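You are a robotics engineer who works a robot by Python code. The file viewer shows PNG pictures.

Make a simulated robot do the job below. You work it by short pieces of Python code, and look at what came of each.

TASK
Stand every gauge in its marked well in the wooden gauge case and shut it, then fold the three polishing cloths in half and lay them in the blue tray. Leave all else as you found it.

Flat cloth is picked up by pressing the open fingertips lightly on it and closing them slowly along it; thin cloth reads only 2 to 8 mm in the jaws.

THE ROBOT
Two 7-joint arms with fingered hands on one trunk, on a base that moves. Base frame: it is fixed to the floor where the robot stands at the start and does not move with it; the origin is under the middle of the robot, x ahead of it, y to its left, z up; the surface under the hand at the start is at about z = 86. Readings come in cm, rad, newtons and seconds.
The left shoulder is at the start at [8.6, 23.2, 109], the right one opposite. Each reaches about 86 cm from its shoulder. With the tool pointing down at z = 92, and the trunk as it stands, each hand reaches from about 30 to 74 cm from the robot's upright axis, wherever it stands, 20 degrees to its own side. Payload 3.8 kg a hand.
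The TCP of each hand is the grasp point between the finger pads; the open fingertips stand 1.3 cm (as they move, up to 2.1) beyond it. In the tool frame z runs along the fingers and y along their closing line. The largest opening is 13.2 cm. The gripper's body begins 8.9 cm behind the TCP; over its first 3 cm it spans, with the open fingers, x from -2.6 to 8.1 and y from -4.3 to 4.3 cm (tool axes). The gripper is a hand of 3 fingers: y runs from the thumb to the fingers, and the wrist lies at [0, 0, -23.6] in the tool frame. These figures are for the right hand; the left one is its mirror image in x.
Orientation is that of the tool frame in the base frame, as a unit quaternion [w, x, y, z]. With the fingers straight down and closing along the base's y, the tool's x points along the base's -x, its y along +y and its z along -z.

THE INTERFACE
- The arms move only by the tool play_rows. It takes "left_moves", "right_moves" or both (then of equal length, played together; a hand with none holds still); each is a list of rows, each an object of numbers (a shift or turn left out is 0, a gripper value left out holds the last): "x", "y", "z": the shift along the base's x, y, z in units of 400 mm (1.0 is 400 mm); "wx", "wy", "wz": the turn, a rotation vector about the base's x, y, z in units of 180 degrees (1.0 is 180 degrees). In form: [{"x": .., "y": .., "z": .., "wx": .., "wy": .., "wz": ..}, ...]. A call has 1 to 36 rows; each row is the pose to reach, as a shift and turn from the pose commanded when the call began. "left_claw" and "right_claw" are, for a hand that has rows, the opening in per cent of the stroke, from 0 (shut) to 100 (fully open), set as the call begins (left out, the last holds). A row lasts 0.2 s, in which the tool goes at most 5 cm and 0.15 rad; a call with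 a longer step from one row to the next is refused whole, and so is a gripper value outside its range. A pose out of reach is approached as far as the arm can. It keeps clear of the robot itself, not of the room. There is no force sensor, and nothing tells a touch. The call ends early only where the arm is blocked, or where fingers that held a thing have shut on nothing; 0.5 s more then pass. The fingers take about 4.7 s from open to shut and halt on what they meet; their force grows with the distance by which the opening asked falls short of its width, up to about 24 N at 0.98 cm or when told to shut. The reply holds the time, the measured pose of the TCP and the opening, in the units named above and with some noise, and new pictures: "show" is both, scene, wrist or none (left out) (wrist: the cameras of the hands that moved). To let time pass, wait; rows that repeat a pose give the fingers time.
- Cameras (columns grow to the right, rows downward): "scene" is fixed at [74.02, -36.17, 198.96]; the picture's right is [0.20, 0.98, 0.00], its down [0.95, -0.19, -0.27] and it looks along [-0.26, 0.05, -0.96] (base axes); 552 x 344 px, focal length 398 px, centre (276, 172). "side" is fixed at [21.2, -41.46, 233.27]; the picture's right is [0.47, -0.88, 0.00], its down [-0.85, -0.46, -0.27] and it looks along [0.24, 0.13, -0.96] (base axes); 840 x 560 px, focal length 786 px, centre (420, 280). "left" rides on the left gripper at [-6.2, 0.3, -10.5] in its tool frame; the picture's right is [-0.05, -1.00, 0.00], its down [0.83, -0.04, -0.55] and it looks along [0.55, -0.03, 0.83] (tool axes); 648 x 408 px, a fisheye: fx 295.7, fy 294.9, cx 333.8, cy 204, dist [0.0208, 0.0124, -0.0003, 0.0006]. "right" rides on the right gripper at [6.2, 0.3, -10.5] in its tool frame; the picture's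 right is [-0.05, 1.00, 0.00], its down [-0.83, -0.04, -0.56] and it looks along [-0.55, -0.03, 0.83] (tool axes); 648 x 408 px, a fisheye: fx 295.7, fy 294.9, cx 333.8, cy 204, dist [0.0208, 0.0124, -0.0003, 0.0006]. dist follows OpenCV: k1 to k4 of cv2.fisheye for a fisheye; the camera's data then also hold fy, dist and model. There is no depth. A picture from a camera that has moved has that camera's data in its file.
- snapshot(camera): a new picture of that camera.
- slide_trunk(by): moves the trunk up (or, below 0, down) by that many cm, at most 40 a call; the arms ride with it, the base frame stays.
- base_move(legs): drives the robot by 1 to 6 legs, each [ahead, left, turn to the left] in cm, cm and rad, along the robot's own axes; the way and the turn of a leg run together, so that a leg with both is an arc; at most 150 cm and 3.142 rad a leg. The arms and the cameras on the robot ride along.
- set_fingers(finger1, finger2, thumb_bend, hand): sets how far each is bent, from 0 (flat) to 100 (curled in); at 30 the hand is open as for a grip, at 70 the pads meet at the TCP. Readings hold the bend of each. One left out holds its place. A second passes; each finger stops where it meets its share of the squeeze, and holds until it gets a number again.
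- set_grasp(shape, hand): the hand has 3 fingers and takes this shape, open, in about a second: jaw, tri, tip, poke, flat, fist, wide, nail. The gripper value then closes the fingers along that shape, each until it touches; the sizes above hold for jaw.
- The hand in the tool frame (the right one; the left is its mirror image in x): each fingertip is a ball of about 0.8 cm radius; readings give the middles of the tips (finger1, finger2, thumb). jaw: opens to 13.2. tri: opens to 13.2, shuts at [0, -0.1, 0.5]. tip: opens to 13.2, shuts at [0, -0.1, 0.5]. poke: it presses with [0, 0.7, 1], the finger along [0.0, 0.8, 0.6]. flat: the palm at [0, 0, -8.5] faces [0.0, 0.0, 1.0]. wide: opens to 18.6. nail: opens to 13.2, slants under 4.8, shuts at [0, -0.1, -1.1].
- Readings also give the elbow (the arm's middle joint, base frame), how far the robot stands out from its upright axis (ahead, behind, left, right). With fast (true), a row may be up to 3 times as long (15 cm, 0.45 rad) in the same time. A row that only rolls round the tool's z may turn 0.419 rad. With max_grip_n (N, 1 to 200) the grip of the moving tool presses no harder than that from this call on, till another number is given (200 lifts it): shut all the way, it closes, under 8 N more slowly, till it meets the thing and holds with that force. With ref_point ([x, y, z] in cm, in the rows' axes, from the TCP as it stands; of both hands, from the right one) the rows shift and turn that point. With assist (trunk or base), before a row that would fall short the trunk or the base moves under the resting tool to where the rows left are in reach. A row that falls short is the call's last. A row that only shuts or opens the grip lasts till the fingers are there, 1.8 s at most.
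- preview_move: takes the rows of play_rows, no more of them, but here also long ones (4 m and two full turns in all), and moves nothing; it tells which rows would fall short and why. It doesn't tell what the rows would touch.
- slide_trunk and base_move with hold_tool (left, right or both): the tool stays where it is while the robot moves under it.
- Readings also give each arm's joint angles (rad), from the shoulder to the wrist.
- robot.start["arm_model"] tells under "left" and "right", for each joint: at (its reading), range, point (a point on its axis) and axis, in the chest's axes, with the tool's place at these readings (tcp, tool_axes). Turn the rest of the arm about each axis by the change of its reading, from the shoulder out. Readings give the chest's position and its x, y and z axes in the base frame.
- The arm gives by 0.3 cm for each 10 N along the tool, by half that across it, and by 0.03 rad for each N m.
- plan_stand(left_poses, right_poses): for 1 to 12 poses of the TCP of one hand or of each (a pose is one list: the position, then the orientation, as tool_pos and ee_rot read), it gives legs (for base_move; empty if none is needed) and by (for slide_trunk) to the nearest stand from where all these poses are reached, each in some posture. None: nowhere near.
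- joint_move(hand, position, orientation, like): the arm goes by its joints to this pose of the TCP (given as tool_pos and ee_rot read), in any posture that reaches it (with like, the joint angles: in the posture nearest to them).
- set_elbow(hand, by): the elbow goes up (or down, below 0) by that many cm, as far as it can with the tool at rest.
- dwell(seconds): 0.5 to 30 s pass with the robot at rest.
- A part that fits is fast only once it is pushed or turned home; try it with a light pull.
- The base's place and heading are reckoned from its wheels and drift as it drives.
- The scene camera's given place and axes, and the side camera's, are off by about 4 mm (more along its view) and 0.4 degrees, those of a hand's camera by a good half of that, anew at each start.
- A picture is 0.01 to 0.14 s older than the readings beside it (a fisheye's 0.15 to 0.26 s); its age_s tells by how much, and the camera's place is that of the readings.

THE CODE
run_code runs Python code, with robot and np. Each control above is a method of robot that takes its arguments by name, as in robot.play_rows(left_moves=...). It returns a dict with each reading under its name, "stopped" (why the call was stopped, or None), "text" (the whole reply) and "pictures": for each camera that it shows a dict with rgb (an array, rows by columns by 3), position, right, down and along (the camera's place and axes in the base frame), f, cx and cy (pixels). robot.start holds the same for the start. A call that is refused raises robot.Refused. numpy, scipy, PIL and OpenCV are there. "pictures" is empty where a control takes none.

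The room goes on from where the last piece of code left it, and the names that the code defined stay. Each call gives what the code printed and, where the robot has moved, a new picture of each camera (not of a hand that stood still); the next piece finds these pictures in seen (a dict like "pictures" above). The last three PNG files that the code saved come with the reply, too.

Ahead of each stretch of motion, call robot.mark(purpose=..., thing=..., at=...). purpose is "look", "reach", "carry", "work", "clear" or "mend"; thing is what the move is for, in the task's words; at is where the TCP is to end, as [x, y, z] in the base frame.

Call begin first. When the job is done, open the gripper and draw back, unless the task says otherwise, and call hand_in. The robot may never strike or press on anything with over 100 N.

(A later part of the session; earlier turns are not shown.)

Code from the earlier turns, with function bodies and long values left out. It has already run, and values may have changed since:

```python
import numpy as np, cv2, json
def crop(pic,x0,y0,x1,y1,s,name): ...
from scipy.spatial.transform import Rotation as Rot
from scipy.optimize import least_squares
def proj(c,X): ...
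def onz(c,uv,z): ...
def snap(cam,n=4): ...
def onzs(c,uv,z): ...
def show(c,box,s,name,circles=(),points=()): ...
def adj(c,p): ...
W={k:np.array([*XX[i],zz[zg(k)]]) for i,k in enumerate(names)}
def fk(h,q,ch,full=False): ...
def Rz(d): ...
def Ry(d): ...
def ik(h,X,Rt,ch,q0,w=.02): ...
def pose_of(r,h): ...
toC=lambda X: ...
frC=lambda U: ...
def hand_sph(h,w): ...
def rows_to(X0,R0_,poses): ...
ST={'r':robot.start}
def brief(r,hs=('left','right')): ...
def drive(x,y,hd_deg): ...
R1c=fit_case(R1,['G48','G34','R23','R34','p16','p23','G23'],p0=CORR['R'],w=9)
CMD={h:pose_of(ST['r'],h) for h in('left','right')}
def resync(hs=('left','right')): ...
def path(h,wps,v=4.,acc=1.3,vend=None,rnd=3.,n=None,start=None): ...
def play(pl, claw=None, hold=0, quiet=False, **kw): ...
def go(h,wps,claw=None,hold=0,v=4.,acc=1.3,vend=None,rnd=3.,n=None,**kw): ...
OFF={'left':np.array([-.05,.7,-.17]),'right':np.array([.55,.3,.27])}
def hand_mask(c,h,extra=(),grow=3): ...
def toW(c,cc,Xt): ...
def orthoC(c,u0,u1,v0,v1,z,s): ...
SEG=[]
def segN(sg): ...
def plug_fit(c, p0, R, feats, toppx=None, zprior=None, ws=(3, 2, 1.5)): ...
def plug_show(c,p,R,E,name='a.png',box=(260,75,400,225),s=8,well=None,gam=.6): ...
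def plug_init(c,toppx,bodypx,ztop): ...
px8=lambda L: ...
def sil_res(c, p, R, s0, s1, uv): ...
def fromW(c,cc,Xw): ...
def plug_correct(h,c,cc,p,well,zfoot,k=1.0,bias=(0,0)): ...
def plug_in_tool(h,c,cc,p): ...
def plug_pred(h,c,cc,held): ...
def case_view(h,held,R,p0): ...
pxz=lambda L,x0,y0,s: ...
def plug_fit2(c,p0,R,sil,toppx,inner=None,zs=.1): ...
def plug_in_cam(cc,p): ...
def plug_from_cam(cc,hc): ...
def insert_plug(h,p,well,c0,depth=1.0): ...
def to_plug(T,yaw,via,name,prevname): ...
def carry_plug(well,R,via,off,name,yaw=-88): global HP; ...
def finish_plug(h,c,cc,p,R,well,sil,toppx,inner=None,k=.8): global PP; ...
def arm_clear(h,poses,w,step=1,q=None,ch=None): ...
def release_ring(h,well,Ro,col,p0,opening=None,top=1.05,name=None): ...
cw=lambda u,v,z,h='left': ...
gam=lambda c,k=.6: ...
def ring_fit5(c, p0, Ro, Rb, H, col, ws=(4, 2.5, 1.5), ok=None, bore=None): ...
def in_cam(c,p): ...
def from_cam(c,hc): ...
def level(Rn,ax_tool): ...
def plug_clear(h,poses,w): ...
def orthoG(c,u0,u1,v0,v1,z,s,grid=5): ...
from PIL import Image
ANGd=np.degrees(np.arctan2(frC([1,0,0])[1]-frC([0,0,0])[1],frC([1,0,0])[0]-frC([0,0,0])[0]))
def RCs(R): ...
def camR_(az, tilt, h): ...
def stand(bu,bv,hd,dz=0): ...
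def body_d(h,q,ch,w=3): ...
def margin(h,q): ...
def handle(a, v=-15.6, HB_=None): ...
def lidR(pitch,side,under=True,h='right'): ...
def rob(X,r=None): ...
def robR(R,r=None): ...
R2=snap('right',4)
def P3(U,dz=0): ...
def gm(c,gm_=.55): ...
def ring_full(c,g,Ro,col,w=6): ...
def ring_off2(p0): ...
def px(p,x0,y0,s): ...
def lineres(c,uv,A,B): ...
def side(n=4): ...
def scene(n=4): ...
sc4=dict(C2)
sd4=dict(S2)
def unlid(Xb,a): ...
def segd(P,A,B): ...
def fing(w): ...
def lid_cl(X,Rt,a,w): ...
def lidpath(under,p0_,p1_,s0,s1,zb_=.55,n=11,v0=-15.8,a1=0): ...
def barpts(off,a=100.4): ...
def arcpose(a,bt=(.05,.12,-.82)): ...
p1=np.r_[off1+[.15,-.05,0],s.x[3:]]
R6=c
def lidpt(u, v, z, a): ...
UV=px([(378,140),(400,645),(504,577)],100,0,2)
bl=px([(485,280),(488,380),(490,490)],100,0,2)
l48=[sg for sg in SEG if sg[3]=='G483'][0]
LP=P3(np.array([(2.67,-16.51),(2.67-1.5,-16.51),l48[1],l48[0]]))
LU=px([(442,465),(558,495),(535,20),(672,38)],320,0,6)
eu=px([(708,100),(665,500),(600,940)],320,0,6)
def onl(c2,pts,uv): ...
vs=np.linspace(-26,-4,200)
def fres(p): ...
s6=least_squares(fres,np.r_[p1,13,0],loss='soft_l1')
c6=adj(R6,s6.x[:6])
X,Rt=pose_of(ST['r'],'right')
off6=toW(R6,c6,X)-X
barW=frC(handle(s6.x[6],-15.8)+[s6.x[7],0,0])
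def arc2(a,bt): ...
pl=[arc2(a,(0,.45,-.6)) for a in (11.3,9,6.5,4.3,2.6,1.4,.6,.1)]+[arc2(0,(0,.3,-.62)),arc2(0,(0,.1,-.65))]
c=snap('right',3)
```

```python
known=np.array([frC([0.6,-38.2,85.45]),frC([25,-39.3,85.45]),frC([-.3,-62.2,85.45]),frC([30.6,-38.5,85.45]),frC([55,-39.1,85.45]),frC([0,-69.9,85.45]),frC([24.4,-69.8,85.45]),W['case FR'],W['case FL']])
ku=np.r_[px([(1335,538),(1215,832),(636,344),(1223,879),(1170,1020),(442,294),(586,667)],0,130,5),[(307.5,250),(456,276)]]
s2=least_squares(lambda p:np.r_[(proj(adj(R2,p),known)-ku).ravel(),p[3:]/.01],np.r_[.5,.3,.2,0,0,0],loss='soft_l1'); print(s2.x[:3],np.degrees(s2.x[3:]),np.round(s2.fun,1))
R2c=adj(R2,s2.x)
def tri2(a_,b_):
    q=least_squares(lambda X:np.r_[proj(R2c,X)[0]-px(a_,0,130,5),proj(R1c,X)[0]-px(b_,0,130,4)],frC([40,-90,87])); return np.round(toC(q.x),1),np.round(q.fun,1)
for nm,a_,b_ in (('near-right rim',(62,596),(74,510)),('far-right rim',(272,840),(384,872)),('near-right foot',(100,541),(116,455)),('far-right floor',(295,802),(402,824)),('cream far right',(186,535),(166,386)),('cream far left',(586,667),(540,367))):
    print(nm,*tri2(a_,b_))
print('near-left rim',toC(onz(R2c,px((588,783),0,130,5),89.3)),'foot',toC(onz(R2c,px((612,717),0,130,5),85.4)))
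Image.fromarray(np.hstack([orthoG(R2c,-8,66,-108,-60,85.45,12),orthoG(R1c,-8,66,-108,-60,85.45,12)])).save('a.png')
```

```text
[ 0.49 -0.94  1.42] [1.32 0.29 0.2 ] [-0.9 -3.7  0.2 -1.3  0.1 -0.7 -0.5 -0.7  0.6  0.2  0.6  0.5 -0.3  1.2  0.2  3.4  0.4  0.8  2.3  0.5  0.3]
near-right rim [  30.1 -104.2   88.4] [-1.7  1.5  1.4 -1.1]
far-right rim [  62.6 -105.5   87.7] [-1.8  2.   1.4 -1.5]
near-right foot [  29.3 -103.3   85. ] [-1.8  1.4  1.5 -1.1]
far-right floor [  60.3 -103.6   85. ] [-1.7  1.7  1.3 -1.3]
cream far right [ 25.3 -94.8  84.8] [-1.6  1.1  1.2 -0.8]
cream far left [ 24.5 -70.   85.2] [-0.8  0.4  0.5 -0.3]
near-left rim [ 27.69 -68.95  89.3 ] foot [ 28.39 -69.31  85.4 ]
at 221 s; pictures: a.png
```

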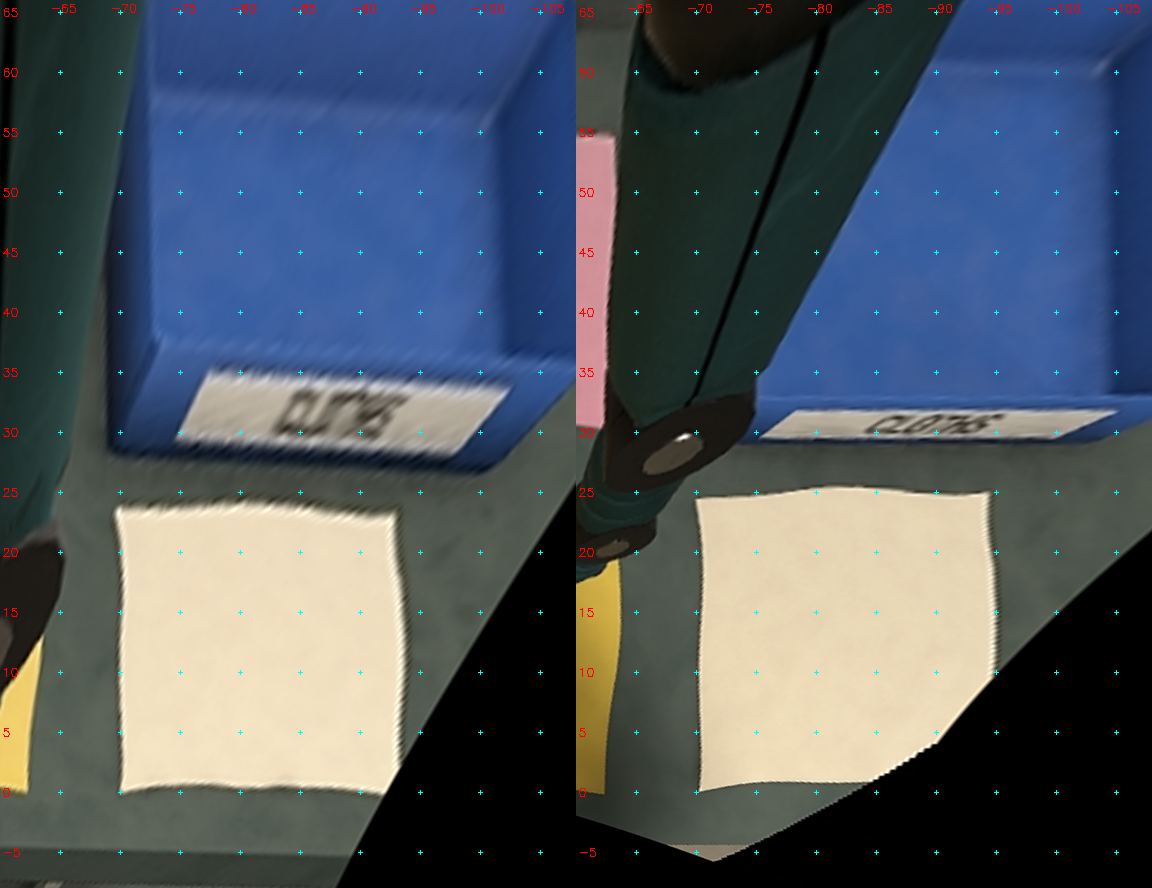

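```python
for nm,uv in (('right leg foot near',(131,131)),('left leg foot',(410,205))): print(nm,toC(onz(adj(R2,np.r_[.5,.3,.2,0,0,0]),uv,2.)))
for uv in ((131,19),): print('front foot',toC(onz(adj(R2,np.r_[.5,.3,.2,0,0,0]),uv,1.)))
def cloth_mask(c,col,box,z=85.5,s=10):
    im=orthoC(c,*box,z,s).astype(np.float32); u0,u1,v0,v1=box
    r_,g_,b_=im[...,0],im[...,1],im[...,2]
    m={'pink':(r_-g_>22)&(b_>g_-5),'yellow':(r_-b_>45)&(g_>.72*r_),'cream':(r_>130)&(r_-b_>15)&(r_-b_<70)&(g_>.85*r_)}[col]
    n,lab,st,_=cv2.connectedComponentsWithStats(m.astype(np.uint8)); k=1+np.argmax(st[1:,4]); return lab==k,im
def midline(c,col,box,vs,s=10):
    m,_=cloth_mask(c,col,box,s=s); u0,u1,v0,v1=box; o=[]
    for v in vs:
        rr=np.where(m[:,int((v1-v)*s)])[0]; o.append((v,round(u1-rr.max()/s,2),round(u1-rr.min()/s,2),round(u1-rr.mean()/s,2)))
    rr,cc_=np.where(m); return o,(round(u1-rr.mean()/s,2),round(v1-cc_.mean()/s,2)),m.sum()/s/s
for c_ in (sd4,sc4):
    print(midline(c_,'pink',(27,58,-67,-36),[-40.5,-42.5,-47,-51,-55,-59.5,-62]))
print(midline(sc4,'yellow',(-3,28,-67,-35),[-40.5,-42.5,-47,-51,-55,-59.5,-61.5]))
print(midline(R1c,'cream',(-3,28,-98,-67),[-71.5,-73.5,-78,-82]))
def clR(tilt=0,yaw=0): return RCs(Rz(yaw)@Ry(-tilt)@np.array([[0,-1,0],[-1,0,0],[0,0,-1.]]).T)
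print(toC(frC([0,0,0])+clR(30)[:,2]),toC(frC([0,0,0])+clR(0)[:,0]))
qL=np.array(ST['r']['left_joint angles']); qR0=np.array([1.8,1.2,-1.3,1.,-1.3,1.5,.8])
def both(ch,u,vc,z,tilt,hw=8.5):
    s_=''
    for h,sg in (('left',1),('right',-1)):
        q,e=ik(h,frC([u,vc+sg*hw,z]),clR(tilt),ch,qR0*[1,1,1,1,1,1,1]); J=fk(h,q,ch,True)[2]; s_+=' %s e%.1f r%.1f b%.0f %s'%(h[0],e,np.linalg.norm(J[5]-J[1]),body_d(h,q,ch),np.round(q,1).tolist())
    print((u,vc,z,tilt),s_)
ch=stand(-24,-53.5,2)
for a in ((43.2,-51.1,87.1,0),(43.2,-51.1,92,0),(43.2,-51.1,97,0),(43.2,-51.1,102.5,15)): both(ch,*a)
ch=stand(-24,-84,0)
for a in ((57,-86,97,35),(57,-86,101,35),(47.5,-86,88.5,50),(12.6,-82,87.1,0),(12.6,-82,102,0),(12.8,-51,87.1,0),(12.8,-51,102,0)): both(ch,*a)
```

```text
right leg foot near [  54.57 -111.76    2.  ]
left leg foot [56.11 41.42  2.  ]
front foot [  -1.33 -111.15    1.  ]
([(-40.5, np.float64(30.9), np.float64(55.1), np.float64(43.0)), (-42.5, np.float64(31.2), np.float64(55.1), np.float64(43.15)), (-47, np.float64(31.1), np.float64(55.3), np.float64(43.2)), (-51, np.float64(30.9), np.float64(55.6), np.float64(43.25)), (-55, np.float64(30.9), np.float64(55.2), np.float64(43.05)), (-59.5, np.float64(30.6), np.float64(54.6), np.float64(42.6)), (-62, np.float64(30.2), np.float64(54.6), np.float64(42.4))], (np.float64(43.0), np.float64(-51.04)), np.float64(591.26))
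([(-40.5, np.float64(30.8), np.float64(55.0), np.float64(42.9)), (-42.5, np.float64(31.1), np.float64(55.0), np.float64(43.05)), (-47, np.float64(31.0), np.float64(55.3), np.float64(43.15)), (-51, np.float64(30.8), np.float64(55.5), np.float64(43.15)), (-55, np.float64(30.9), np.float64(55.1), np.float64(43.0)), (-59.5, np.float64(30.5), np.float64(54.5), np.float64(42.5)), (-62, np.float64(30.1), np.float64(54.3), np.float64(42.2))], (np.float64(42.99), np.float64(-51.19)), np.float64(580.39))
([(-40.5, np.float64(0.7), np.float64(25.1), np.float64(12.9)), (-42.5, np.float64(0.9), np.float64(25.0), np.float64(12.95)), (-47, np.float64(0.8), np.float64(25.3), np.float64(13.05)), (-51, np.float64(0.5), np.float64(25.4), np.float64(12.95)), (-55, np.float64(0.5), np.float64(25.0), np.float64(12.75)), (-59.5, np.float64(0.0), np.float64(24.2), np.float64(12.1)), (-61.5, np.float64(-0.3), np.float64(24.2), np.float64(11.95))], (np.float64(12.71), np.float64(-50.95)), np.float64(600.78))
([(-71.5, np.float64(0.4), np.float64(24.5), np.float64(12.45)), (-73.5, np.float64(0.7), np.float64(24.6), np.float64(12.65)), (-78, np.float64(0.9), np.float64(25.0), np.float64(12.95)), (-82, np.float64(0.9), np.float64(25.4), np.float64(13.15))], (np.float64(13.51), np.float64(-81.82)), np.float64(553.24))
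[ 0.5  -0.   -0.87] [-0. -1.  0.]
(43.2, -51.1, 87.1, 0)  l e0.0 r60.6 b21 [2.1, 0.5, -1.4, 0.7, -1.5, 1.6, 0.6] r e0.0 r60.0 b21 [2.1, 0.5, -1.4, 0.7, -1.5, 1.6, 0.7]
(43.2, -51.1, 92, 0)  l e0.0 r61.0 b20 [2.2, 0.5, -1.4, 0.6, -1.4, 1.7, 0.5] r e0.0 r60.4 b21 [2.2, 0.5, -1.4, 0.7, -1.4, 1.6, 0.6]
(43.2, -51.1, 97, 0)  l e0.0 r61.8 b19 [2.2, 0.5, -1.4, 0.4, -1.4, 1.7, 0.4] r e0.0 r61.2 b20 [2.2, 0.5, -1.4, 0.6, -1.4, 1.7, 0.6]
(43.2, -51.1, 102.5, 15)  l e0.0 r57.2 b23 [2.2, 0.7, -1.3, 1.0, -1.6, 1.6, 0.7] r e0.0 r56.7 b23 [2.3, 0.7, -1.3, 1.0, -1.6, 1.6, 0.8]
(57, -86, 97, 35)  l e0.0 r61.5 b19 [2.2, 0.4, -1.5, 0.5, -1.7, 1.1, 0.6] r e0.0 r60.5 b21 [2.2, 0.6, -1.4, 0.7, -1.8, 1.1, 0.6]
(57, -86, 101, 35)  l e0.0 r62.2 b17 [2.3, 0.4, -1.5, 0.3, -1.6, 1.2, 0.5] r e0.0 r61.2 b20 [2.2, 0.5, -1.5, 0.6, -1.7, 1.2, 0.5]
(47.5, -86, 88.5, 50)  l e0.0 r47.9 b24 [1.9, 0.8, -1.4, 1.6, -2.4, 1.2, 1.4] r e0.0 r46.6 b25 [1.8, 0.9, -1.3, 1.6, -2.5, 1.2, 1.4]
(12.6, -82, 87.1, 0)  l e0.0 r30.8 b11 [2.0, 1.1, -1.3, 2.3, -1.4, 1.5, 1.7] r e0.0 r32.6 b10 [2.0, 1.0, -1.3, 2.2, -1.5, 1.5, 1.7]
(12.6, -82, 102, 0)  l e0.0 r35.1 b10 [2.3, 1.2, -1.2, 2.1, -1.1, 1.7, 1.6] r e0.0 r36.7 b9 [2.3, 1.0, -1.2, 2.1, -1.1, 1.7, 1.6]
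(12.8, -51, 87.1, 0)  l e0.0 r33.4 b29 [1.7, 2.0, -1.4, 2.2, -1.4, 1.3, 0.6] r e0.0 r55.4 b9 [2.3, -0.0, -1.4, 1.1, -1.4, 1.5, 1.6]
(12.8, -51, 102, 0)  l e0.0 r37.7 b29 [2.0, 2.0, -1.1, 2.0, -1.1, 1.8, 0.5] r e0.0 r57.8 b8 [2.6, 0.0, -1.4, 0.9, -1.0, 1.6, 1.5]
at 221 s; pictures: none, as the robot has not moved
```

```python
Xc,Rc=CMD['right']; zt=Rc[:,2]
Rcl=np.array([[0,-1,0],[-1,0,0],[0,0,-1.]]).T
rdy=(rob([43,-4,102]),robR(Rcl))
robot.mark(purpose='clear',thing='lid of the gauge case',at=[float(a) for a in rdy[0]])
go('right',[(Xc-zt*.35+[0,0,.1],None)],claw=2.0,n=1,hold=3,max_grip_n=200)
wps=[(Xc-zt*4.2+[0,0,.15],None),(Xc-zt*6+[0,-.5,4],None),rdy]
p=path('right',wps,v=3.8,acc=1.,rnd=2.); print([lid_cl(X+off6,R,0,2.2 if i<3 else 5)[:2] for i,(X,R) in enumerate(p)])
print(robot.preview_move(right_moves=rows_to(*CMD['right'],p))['text'][:60])
```

```text
t=222.9 stop=None base=[1.03, -74.54, 0.795] chest=[3.61, -71.76, 107.42]
 right pos [26.49, -38.2, 91.15] w 1.98 q [2.49, 0.2, -1.68, 1.68, -1.64, 1.77, 2.74] elb [32.99, -56.03, 119.9]
  err [ 0.04 -0.04 -0.03] [-0.04  0.12 -0.1 ] tips [[1.23, 1.66, 0.53], [-1.21, 1.85, 0.44], [-0.04, -1.91, 0.39]]
[(0.45, 0.18), (1.65, 0.54), (3.35, 2.33), (6.25, 5.09), (6.35, 5.16), (5.68, 4.98), (4.89, 5.18), (4.34, 5.59), (4.14, 6.09), (4.38, 6.93), (4.9, 8.04), (5.44, 9.26), (5.87, 10.27), (6.15, 10.96), (6.28, 11.28)]
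every row is in reach
right fingertips at the last pose, as
at 223 s; pictures: scene, right, side
```

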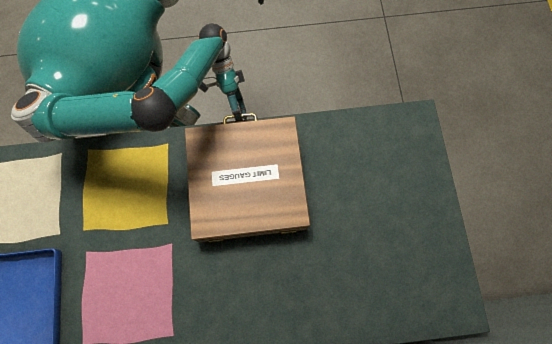

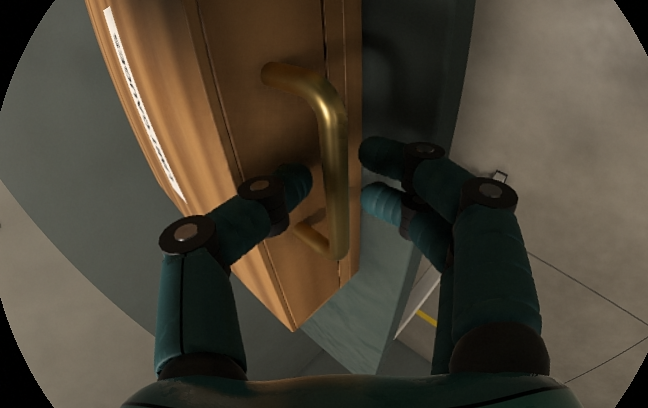

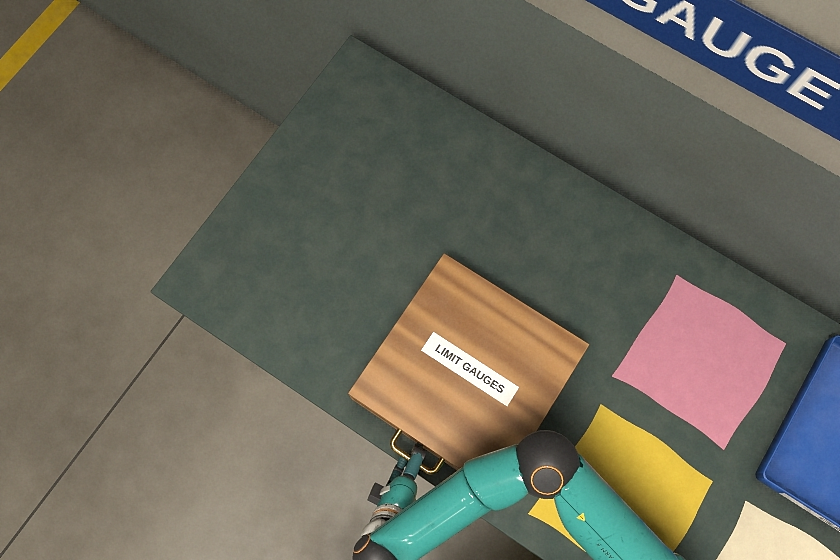

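```python
play({'right':p})
if not ST['bad']:
    bx,by,bh=ST['r']['robot x, y, heading']; leg=drive(bx+.45,by+.4,2.2+ANGd-.45); print(leg)
    robot.mark(purpose='reach',thing='pink polishing cloth',at=[float(a) for a in cw(42.7,-59.6,87.2,'right')])
    r=robot.base_move(legs=[leg]); ST['r']=r; resync(); brief(r)
```

```text
t=226.2 stop=None base=[1.03, -74.54, 0.795] chest=[3.61, -71.76, 107.4]
 right pos [34.06, -46.64, 102.02] w 1.98 q [2.34, 0.92, -1.29, 1.8, -1.15, 1.68, 1.44] elb [50.1, -71.5, 121.29]
  err [0.05 0.01 0.02] [0.04 0.11 0.29] tips [[1.23, 1.66, 0.53], [-1.21, 1.85, 0.44], [-0.04, -1.91, 0.39]]
[0.581620030559832, 0.2163131334658796, -0.8488416231201492]
t=228.9 stop=None base=[1.04, -74.24, -0.062] chest=[5.27, -74.54, 107.38]
 left pos [33.45, -37.6, 104.0] w 5.95 q [1.73, 2.24, -0.79, 2.23, -0.93, 1.75, 0.08] elb [9.19, -21.81, 120.6]
 right pos [44.13, -81.23, 101.99] w 1.98 q [2.34, 0.92, -1.29, 1.81, -1.15, 1.68, 1.44] elb [35.79, -109.71, 121.31]
at 229 s; pictures: scene, right, left, side
```

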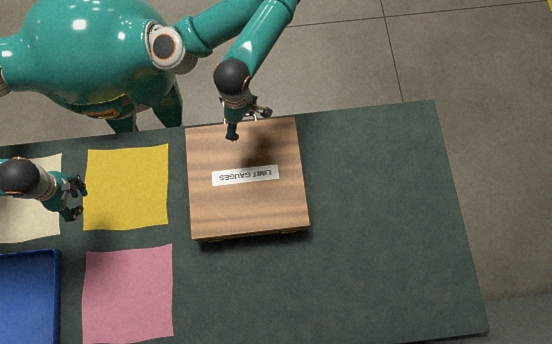

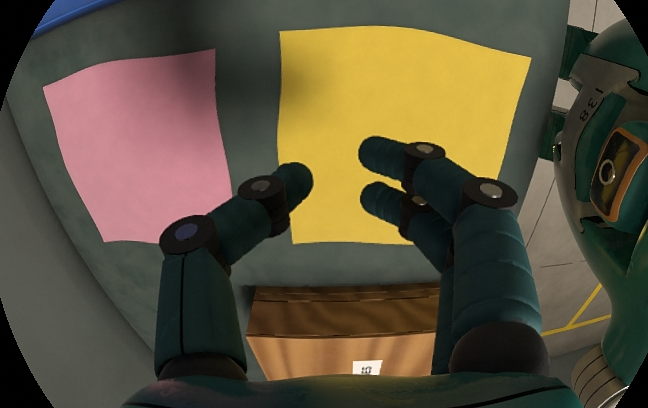

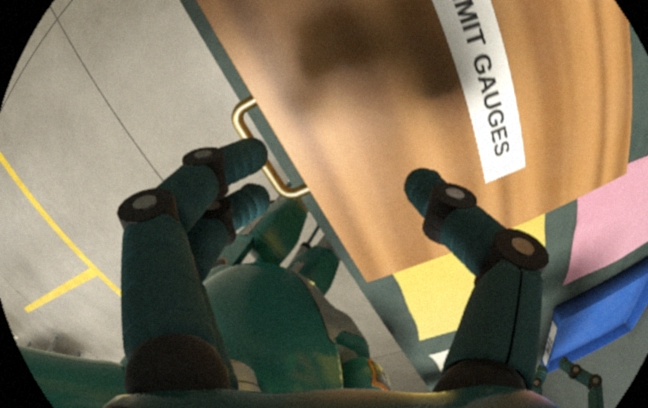

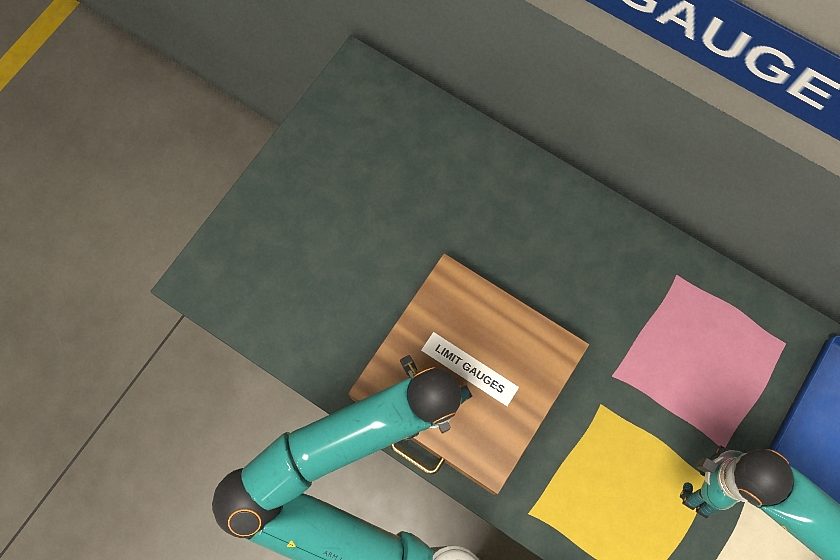

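```python
from scipy.ndimage import distance_transform_edt, map_coordinates, gaussian_filter
ZCL=85.5; BOX=(-6,62,-100,-32); SS=10
def soft(im,col):
    im=im.astype(np.float32)+1; r_,g_,b_=im[...,0],im[...,1],im[...,2]; t=(r_+g_+b_)/3
    return {'pink':((r_-g_)/t>.13)&(b_>.93*g_),'yellow':((r_-b_)/t>.45)&(g_>.72*r_),'cream':((r_-b_)/t>.10)&((r_-b_)/t<.45)&(g_>.84*r_)&(t>95)}[col]
def edge_pts(c,col,occ=None,minarea=400):
    m=soft(cv2.GaussianBlur(c['rgb'],(0,0),.6),col).astype(np.uint8); m=cv2.morphologyEx(m,cv2.MORPH_OPEN,np.ones((3,3),np.uint8))
    G=c['rgb'][...,0].astype(np.float32); gx=gaussian_filter(G,1,order=(0,1)); gy=gaussian_filter(G,1,order=(1,0)); out=[]
    for ct in cv2.findContours(m,cv2.RETR_EXTERNAL,cv2.CHAIN_APPROX_NONE)[0]:
        if cv2.contourArea(ct)<minarea: continue
        p=ct[:,0].astype(float); t=np.roll(p,-3,0)-np.roll(p,3,0); t/=np.linalg.norm(t,axis=1)[:,None]+1e-9; n=np.c_[-t[:,1],t[:,0]]
        s=np.linspace(-2.5,2.5,21); Q=p[:,None]+n[:,None]*s[None,:,None]
        g=abs(map_coordinates(gx,[Q[...,1],Q[...,0]],order=1)*n[:,None,0]+map_coordinates(gy,[Q[...,1],Q[...,0]],order=1)*n[:,None,1]); w_=np.maximum(g-.6*g.max(1)[:,None],0)+1e-9
        q=p+n*((w_*s).sum(1)/w_.sum(1))[:,None]; H,Wd=G.shape; k=(g.max(1)>4)&(p[:,0]>3)&(p[:,1]>3)&(p[:,0]<Wd-4)&(p[:,1]<H-4); out.append(q[k])
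    out=np.concatenate(out) if out else np.zeros((0,2))
    return out[~occ(out)] if occ is not None and len(out) else out
from scipy.spatial import cKDTree
OUT={}
def set_outline(col,U):
    cen=(U.max(0)+U.min(0))/2; a=np.arctan2(*(U-cen).T[::-1]); r=np.linalg.norm(U-cen,axis=1); aa=np.linspace(-np.pi,np.pi,1440,endpoint=False)
    d=(a[None]-aa[:,None]+np.pi)%(2*np.pi)-np.pi; w_=np.exp(-.5*(d/.012)**2); ok=w_.sum(1)>.3; rr=(w_@r)/(w_.sum(1)+1e-9)
    P=cen+rr[:,None]*np.c_[np.cos(aa),np.sin(aa)]; t=np.roll(P,-4,0)-np.roll(P,4,0); t/=np.linalg.norm(t,axis=1)[:,None]+1e-9
    ok&=np.roll(ok,4)&np.roll(ok,-4); OUT[col]=(P[ok],np.c_[t[:,1],-t[:,0]][ok],cKDTree(P[ok]))
def UofC(c,col,box,occ=None):
    U=toC(onzs(c,edge_pts(c,col,occ),ZCL))[:,:2]; return U[(U[:,0]>box[0])&(U[:,0]<box[1])&(U[:,1]>box[2])&(U[:,1]<box[3])]
set_outline('pink',UofC(sd4,'pink',(28,58,-66,-36))); set_outline('yellow',np.r_[UofC(sc4,'yellow',(-2,27,-66,-36))])
def fit_cloth(h,cols,p0,c=None,name=None,prior=(1.5,.006),rot0=None,z=None):
    c=c or snap(h,4); M,occ=hand_mask(c,h,grow=5); E={k:edge_pts(c,k,occ)[::3] for k in cols}; p=np.array(p0,float); pp=p.copy(); z=z or ZCL
    if rot0 is not None: pp[3:]=rot0
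    for gate in (2.,.8,.35,.25):
        cc=adj(c,p); sets=[]
        for k,uv in E.items():
            if not len(uv): continue
            Xb=onzs(cc,uv,z); U=toC(Xb)[:,:2]; d,i=OUT[k][2].query(U); ok=d<gate; sc_=c['f']/np.linalg.norm(Xb-cc['position'],axis=1)*((cc['position'][2]-z)/np.linalg.norm(Xb-cc['position'],axis=1))**.5
            sets.append((uv[ok],OUT[k][0][i[ok]],OUT[k][1][i[ok]],np.minimum(sc_[ok],10)))
        def f(v):
            cc=adj(c,v); return np.concatenate([((toC(onzs(cc,uv,z))[:,:2]-P)*N).sum(1)*w_*.5 for uv,P,N,w_ in sets]+[(v[:3]-pp[:3])/prior[0],(v[3:]-pp[3:])/prior[1]*2])
        s=least_squares(f,p,loss='soft_l1',f_scale=.5,x_scale=[1,1,1,.05,.05,.05]); p=s.x
    cc=adj(c,p); X,Rt=pose_of(ST['r'],h); off=toW(c,cc,X)-X; cc['p']=p; cc['told']=c
    print(h,'fit',p[:3],np.degrees(p[3:]),'n',[len(a[0]) for a in sets],'rms %.2f'%np.sqrt(np.mean(s.fun[:-6]**2)),'off',off,'TCP uvz',toC(X+off))
    if name: show(cc,(0,0,648,408),2,name,points=[proj(cc,frC(np.c_[OUT[k][0][::6],np.full(len(OUT[k][0][::6]),z)])) for k in cols])
    return off,cc
offR,cR=fit_cloth('right',['pink','yellow'],np.r_[1.4,1,0,np.radians([.3,.4,.5])],name='a.png')
```

```text
right fit [1.85 0.63 0.15] [0.43 0.26 0.31] n [164, 185] rms 0.16 off [1.77 0.71 0.19] TCP uvz [ 19.48 -57.26 102.18]
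at 229 s; pictures: a.png
```

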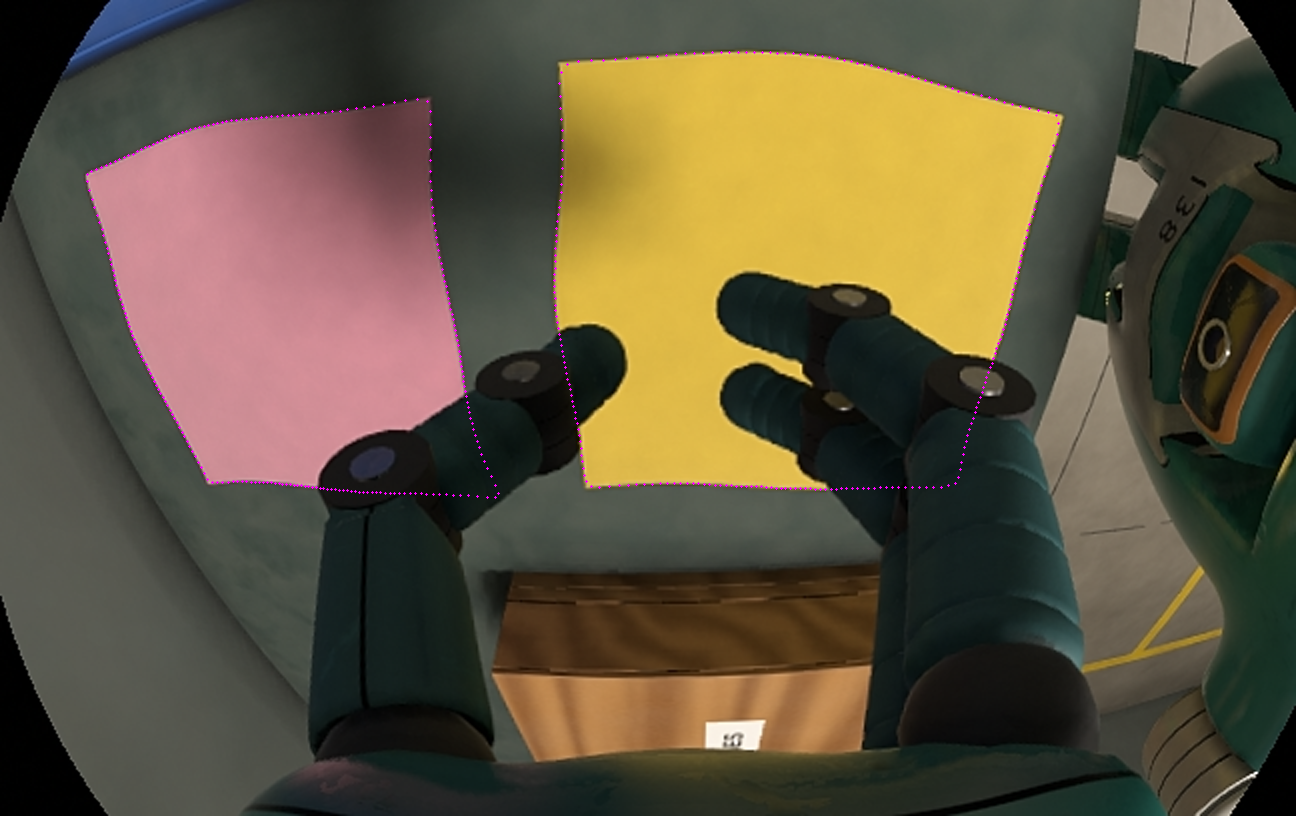

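```python
OFF['right']=offR+[.1,.1,0]; OFF['left']=np.array([1.25,.85,-.05])
HS=('left','right')
def path2(wl,wr,**kw):
    a=path('left',wl,**kw); b=path('right',wr,**kw); kw['n']=kw.get('n') or max(len(a),len(b))
    return {'left':path('left',wl,**kw),'right':path('right',wr,**kw)}
def prev2(pl):
    n=len(pl['left']); idx=np.unique(np.linspace(0,n-1,min(n,36)).round().astype(int))
    return robot.preview_move(**{h+'_moves':rows_to(*CMD[h],[pl[h][i] for i in idx]) for h in pl})['text'].split('fingertips')[0][:500]
def box_d(Xb):
    U=toC(Xb); q=abs(U-[15.5,-15.6,89.8])-[15.6,15.7,4.4]; return np.linalg.norm(np.maximum(q,0),axis=-1)+np.minimum(q.max(-1),0)
def case_cl(h,poses,w=6):
    S=hand_sph(h,w); return round(min(float((box_d(S[:,:3]@R.T+X+OFF[h])-S[:,3]).min()) for X,R in poses),1)
G={'left':(42.95,-42.6),'right':(42.55,-59.6)}; Rp=clR(0,-1.3)
pl=path2([(cw(31,-35.5,100.5,'left'),Rp),(cw(*G['left'],93.5,'left'),None),(cw(*G['left'],90,'left'),None)],[(cw(*G['right'],94,'right'),Rp),(cw(*G['right'],90,'right'),None)],v=4.3)
print(len(pl['left']),case_cl('left',pl['left']),prev2(pl))
ST['pl']=pl
```

```text
15 5.0 every row is in reach
left
at 229 s; pictures: scene, side
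```

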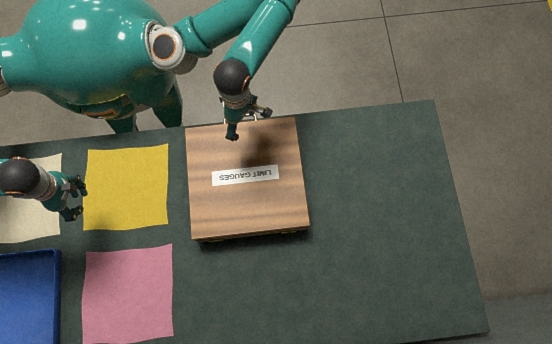

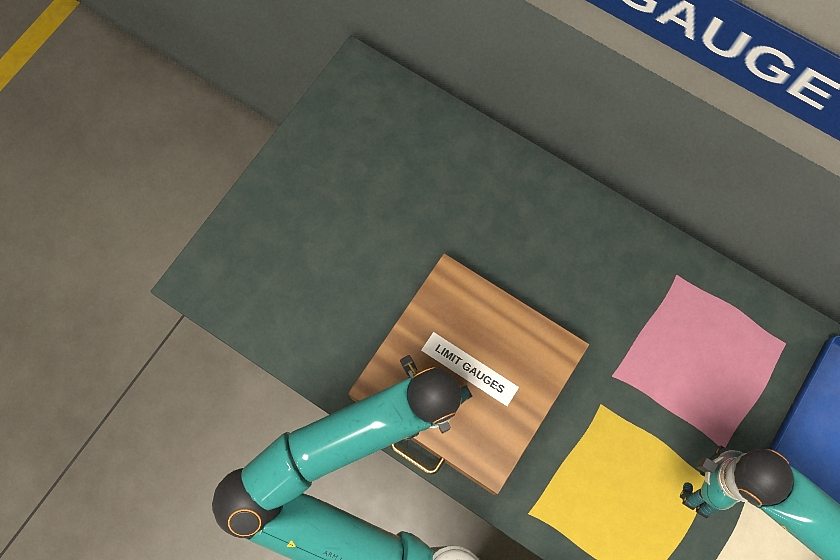

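```python
robot.mark(purpose='reach',thing='pink polishing cloth',at=[float(a) for a in cw(*G['right'],87.2,'right')])
play(pl,claw=5.0,hold=1)
offR,cR=fit_cloth('right',['pink','yellow'],np.r_[OFF['right'],np.radians([.4,.25,.3])],name='a.png')
offL,cL=fit_cloth('left',['pink','yellow'],np.r_[OFF['left'],np.radians([0,0,0])],name='b.png')
```

```text
t=232.4 stop=None base=[1.04, -74.24, -0.062] chest=[5.26, -74.56, 107.42]
 left pos [69.3, -68.8, 90.03] w 4.98 q [2.08, 0.55, -1.29, 0.67, -1.54, 1.65, 0.53] elb [43.71, -53.51, 111.09]
 right pos [66.85, -85.62, 89.84] w 4.96 q [2.13, 0.52, -1.44, 0.72, -1.4, 1.6, 0.69] elb [40.4, -99.51, 112.21]
  err [ 0.02 -0.07 -0.02] [-0.16  0.01 -0.19] tips [[-1.18, 3.29, 0.53], [1.29, 3.32, 0.58], [0.03, -3.36, 0.39]]
  err [ 0.03 -0.02  0.03] [-0.08  0.09 -0.19] tips [[1.16, 3.29, 0.43], [-1.24, 3.29, 0.53], [-0.04, -3.4, 0.4]]
right fit [ 2.01  0.88 -0.12] [0.53 0.21 0.28] n [242, 71] rms 0.17 off [ 1.94  0.98 -0.07] TCP uvz [ 42.63 -59.44  89.77]
left fit [ 1.38  1.06 -0.  ] [-0.4  -0.56 -0.07] n [239, 52] rms 0.16 off [1.47 0.98 0.04] TCP uvz [ 43.19 -42.51  90.07]
at 232 s; pictures: scene, right, left, side, a.png, b.png
```

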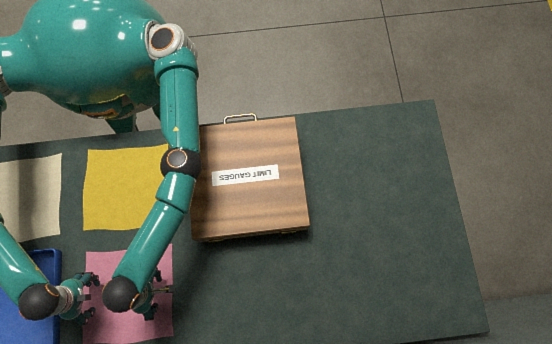

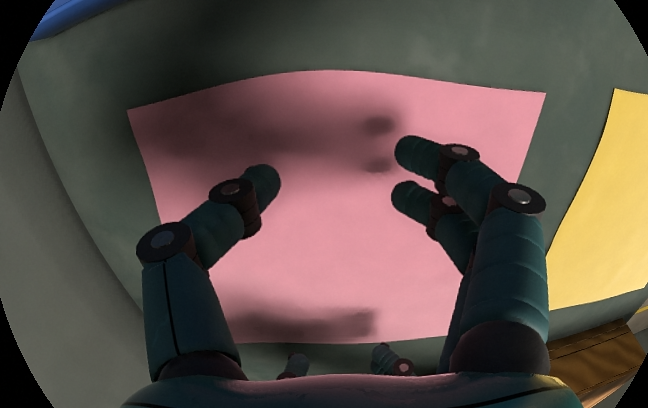

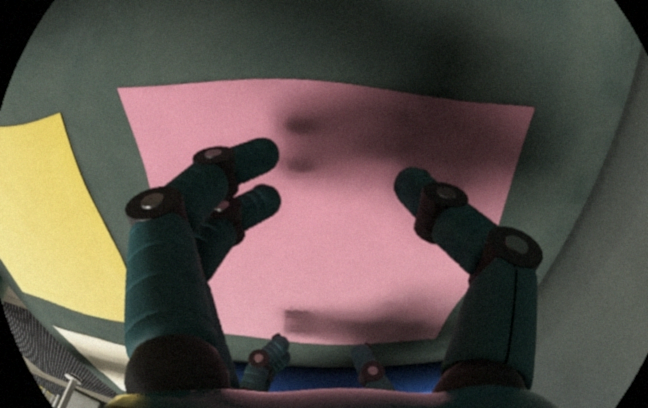

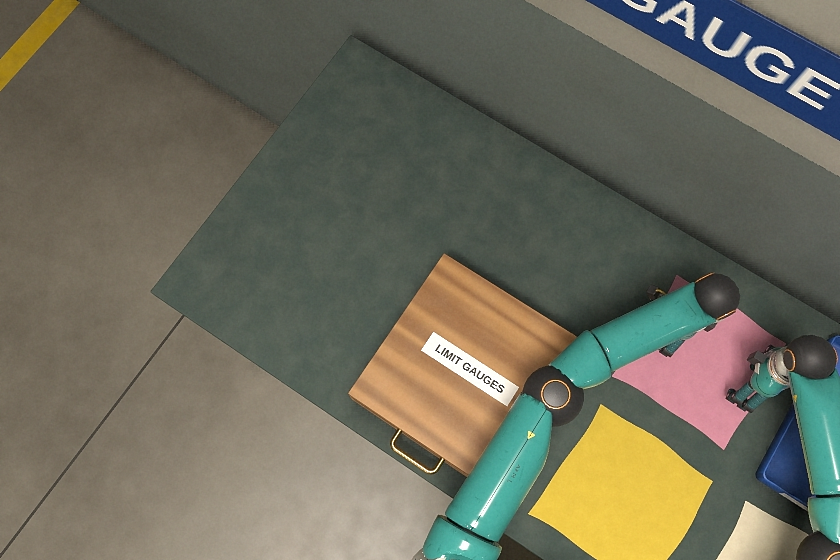

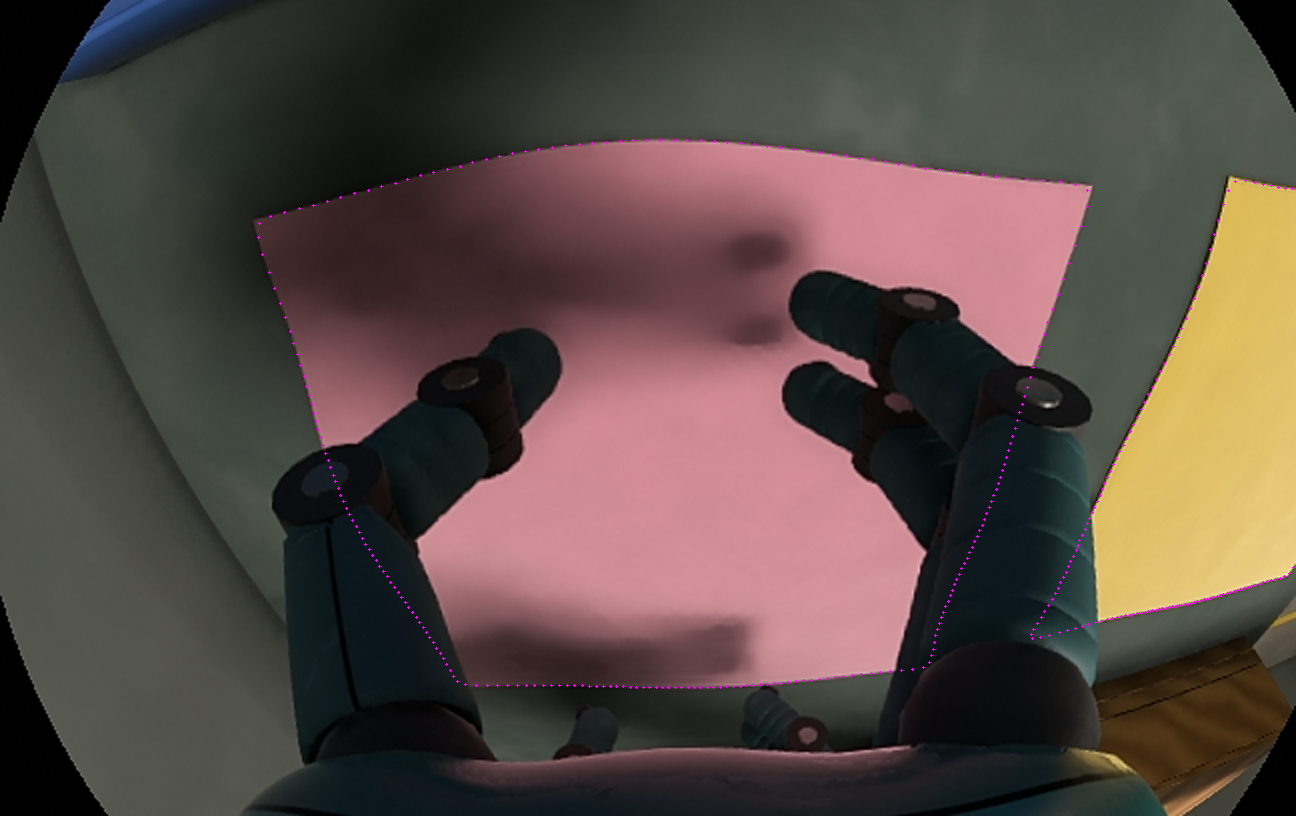

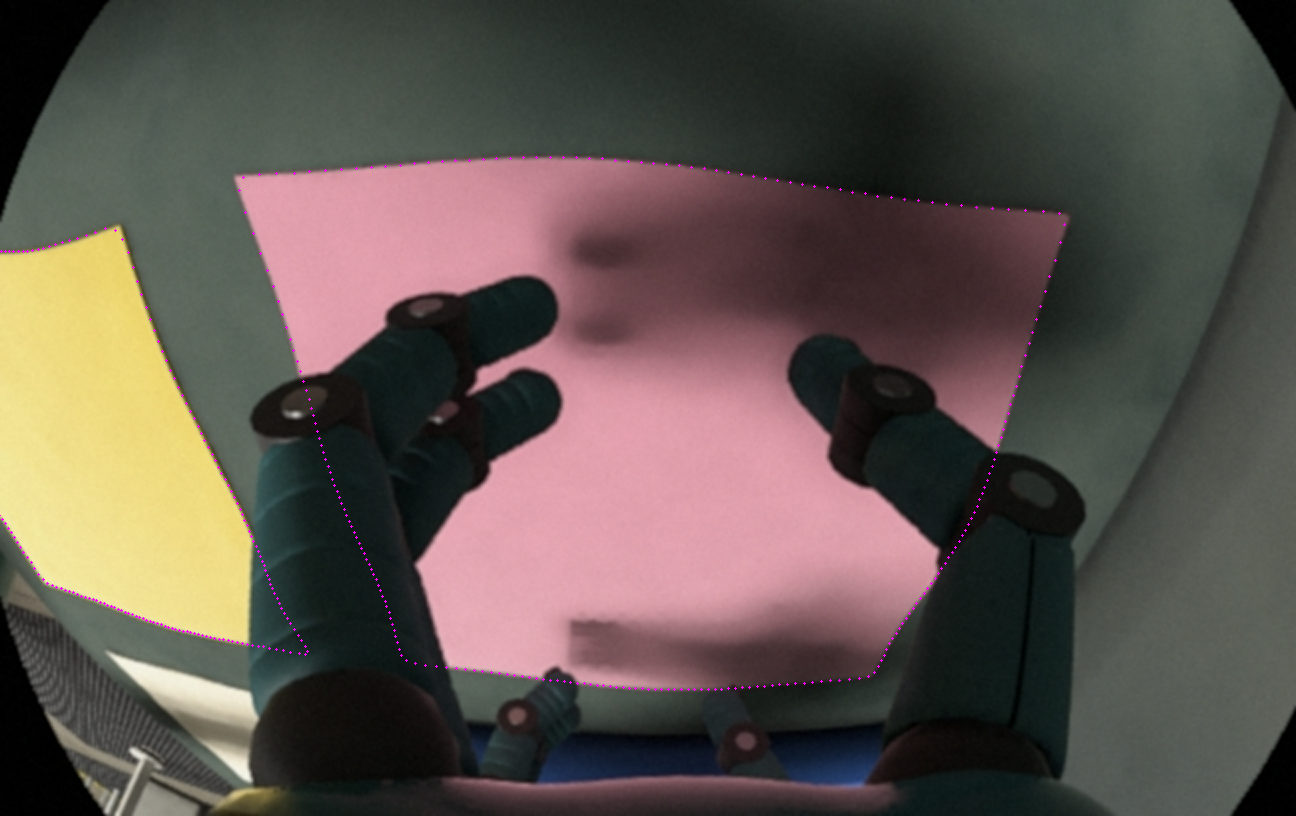

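```python
OFF['right']=offR.copy(); OFF['left']=offL.copy()
BIAS={'left':.13,'right':-.1}
def tgt(h,z,du=0): return cw(G[h][0]-BIAS[h]+du,G[h][1],z,h)
def errs(n=6):
    E={h:[] for h in HS}; T={h:[] for h in HS}
    for i in range(n):
        r=robot.snapshot(camera='scene')
        for h in HS:
            if h+'_tool_pos' in r:
                X,Rt=pose_of(r,h); E[h].append(np.r_[X-CMD[h][0],np.degrees(Rot.from_matrix(Rt@CMD[h][1].T).as_rotvec()),r[h+'_grip_width']]); T[h].append(r[h+'_fingertips'])
    for h in HS:
        if E[h]: print(h,'err',np.round(np.mean(E[h],0),2).tolist(),'tips',np.round(np.mean(T[h],0),2).tolist())
errs()
pl={h:[(tgt(h,z),Rp) for z in (89.1,88.1,87.5,87.2,87.08)] for h in HS}
play(pl,hold=1); errs()
```

```text
t=233.7 stop=None base=[1.04, -74.24, -0.062] chest=[5.21, -74.57, 107.44]
 left pos [68.87, -68.86, 87.14] w 4.99 q [2.02, 0.57, -1.3, 0.74, -1.55, 1.61, 0.57] elb [43.9, -52.51, 109.6]
 right pos [66.87, -85.82, 87.4] w 4.98 q [2.09, 0.53, -1.44, 0.73, -1.42, 1.56, 0.7] elb [40.49, -99.81, 110.99]
  err [-0.05 -0.    0.1 ] [-0.16  0.01 -0.19] tips [[-1.21, 3.23, 0.41], [1.29, 3.32, 0.58], [0.03, -3.36, 0.39]]
  err [ 0.02 -0.04  0.25] [ 0.01  0.16 -0.19] tips [[1.16, 3.29, 0.43], [-1.24, 3.29, 0.53], [-0.04, -3.4, 0.4]]
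at 234 s; pictures: scene, right, left, side
```

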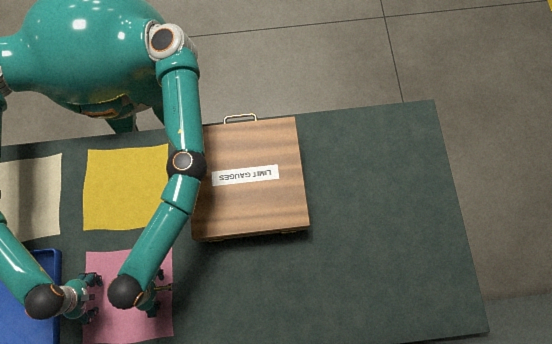

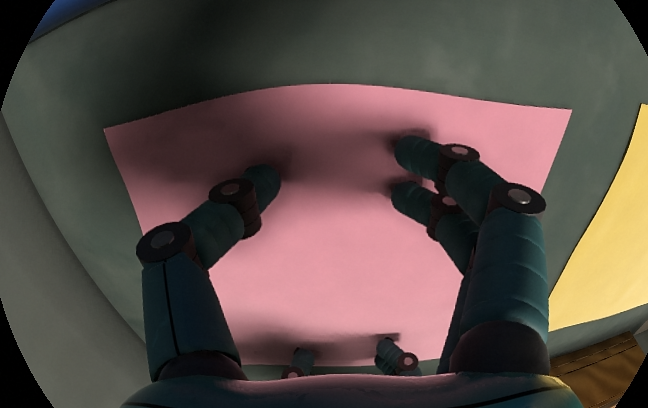

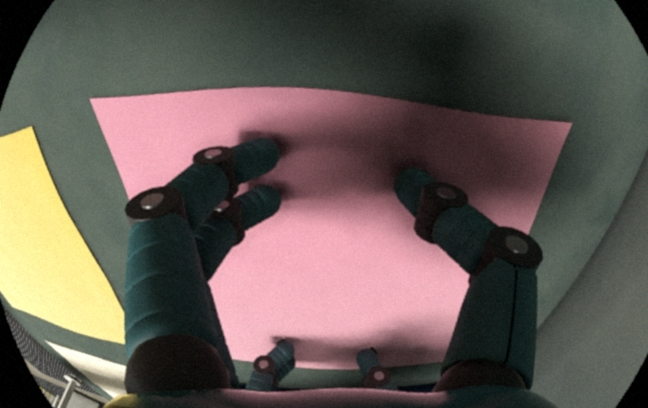

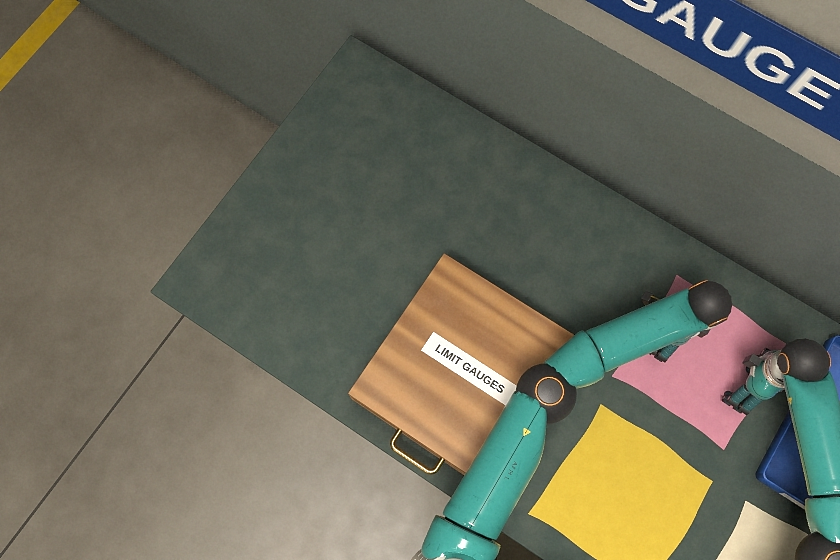

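```python
robot.mark(purpose='work',thing='pink polishing cloth',at=[float(a) for a in CMD['right'][0]])
go('left',[(CMD['left'][0]-[0,0,.12],None)],n=1,quiet=True) if False else None
pl={'left':[(CMD['left'][0]-[0,0,.13],Rp)],'right':[(CMD['right'][0]-[0,0,0.0],Rp)]}
play(pl,claw=2.6,hold=4)
cr=snap('right',3); cl=snap('left',3)
Image.fromarray(np.vstack([cv2.resize(gm(x,.8)['rgb'][40:400,60:620],None,fx=2,fy=2,interpolation=cv2.INTER_CUBIC) for x in (cr,cl)])).save('a.png')
```

```text
t=235.2 stop=None base=[1.05, -74.24, -0.062] chest=[5.26, -74.57, 107.43]
 left pos [68.92, -68.89, 86.94] w 1.84 q [2.02, 0.57, -1.3, 0.73, -1.55, 1.6, 0.56] elb [43.91, -52.6, 109.48]
 right pos [66.9, -85.83, 87.23] w 1.41 q [2.09, 0.53, -1.44, 0.74, -1.42, 1.56, 0.7] elb [40.6, -99.9, 110.91]
  err [-0.   -0.03  0.03] [-0.16  0.01 -0.19] tips [[-1.24, 1.31, 0.09], [1.2, 0.86, 0.09], [-0.06, -0.37, -0.31]]
  err [ 0.05 -0.05  0.08] [-0.08  0.09 -0.19] tips [[1.25, 1.08, 0.32], [-1.15, 1.14, 0.33], [0.05, -1.0, 0.17]]
at 236 s; pictures: scene, right, left, side, a.png
```

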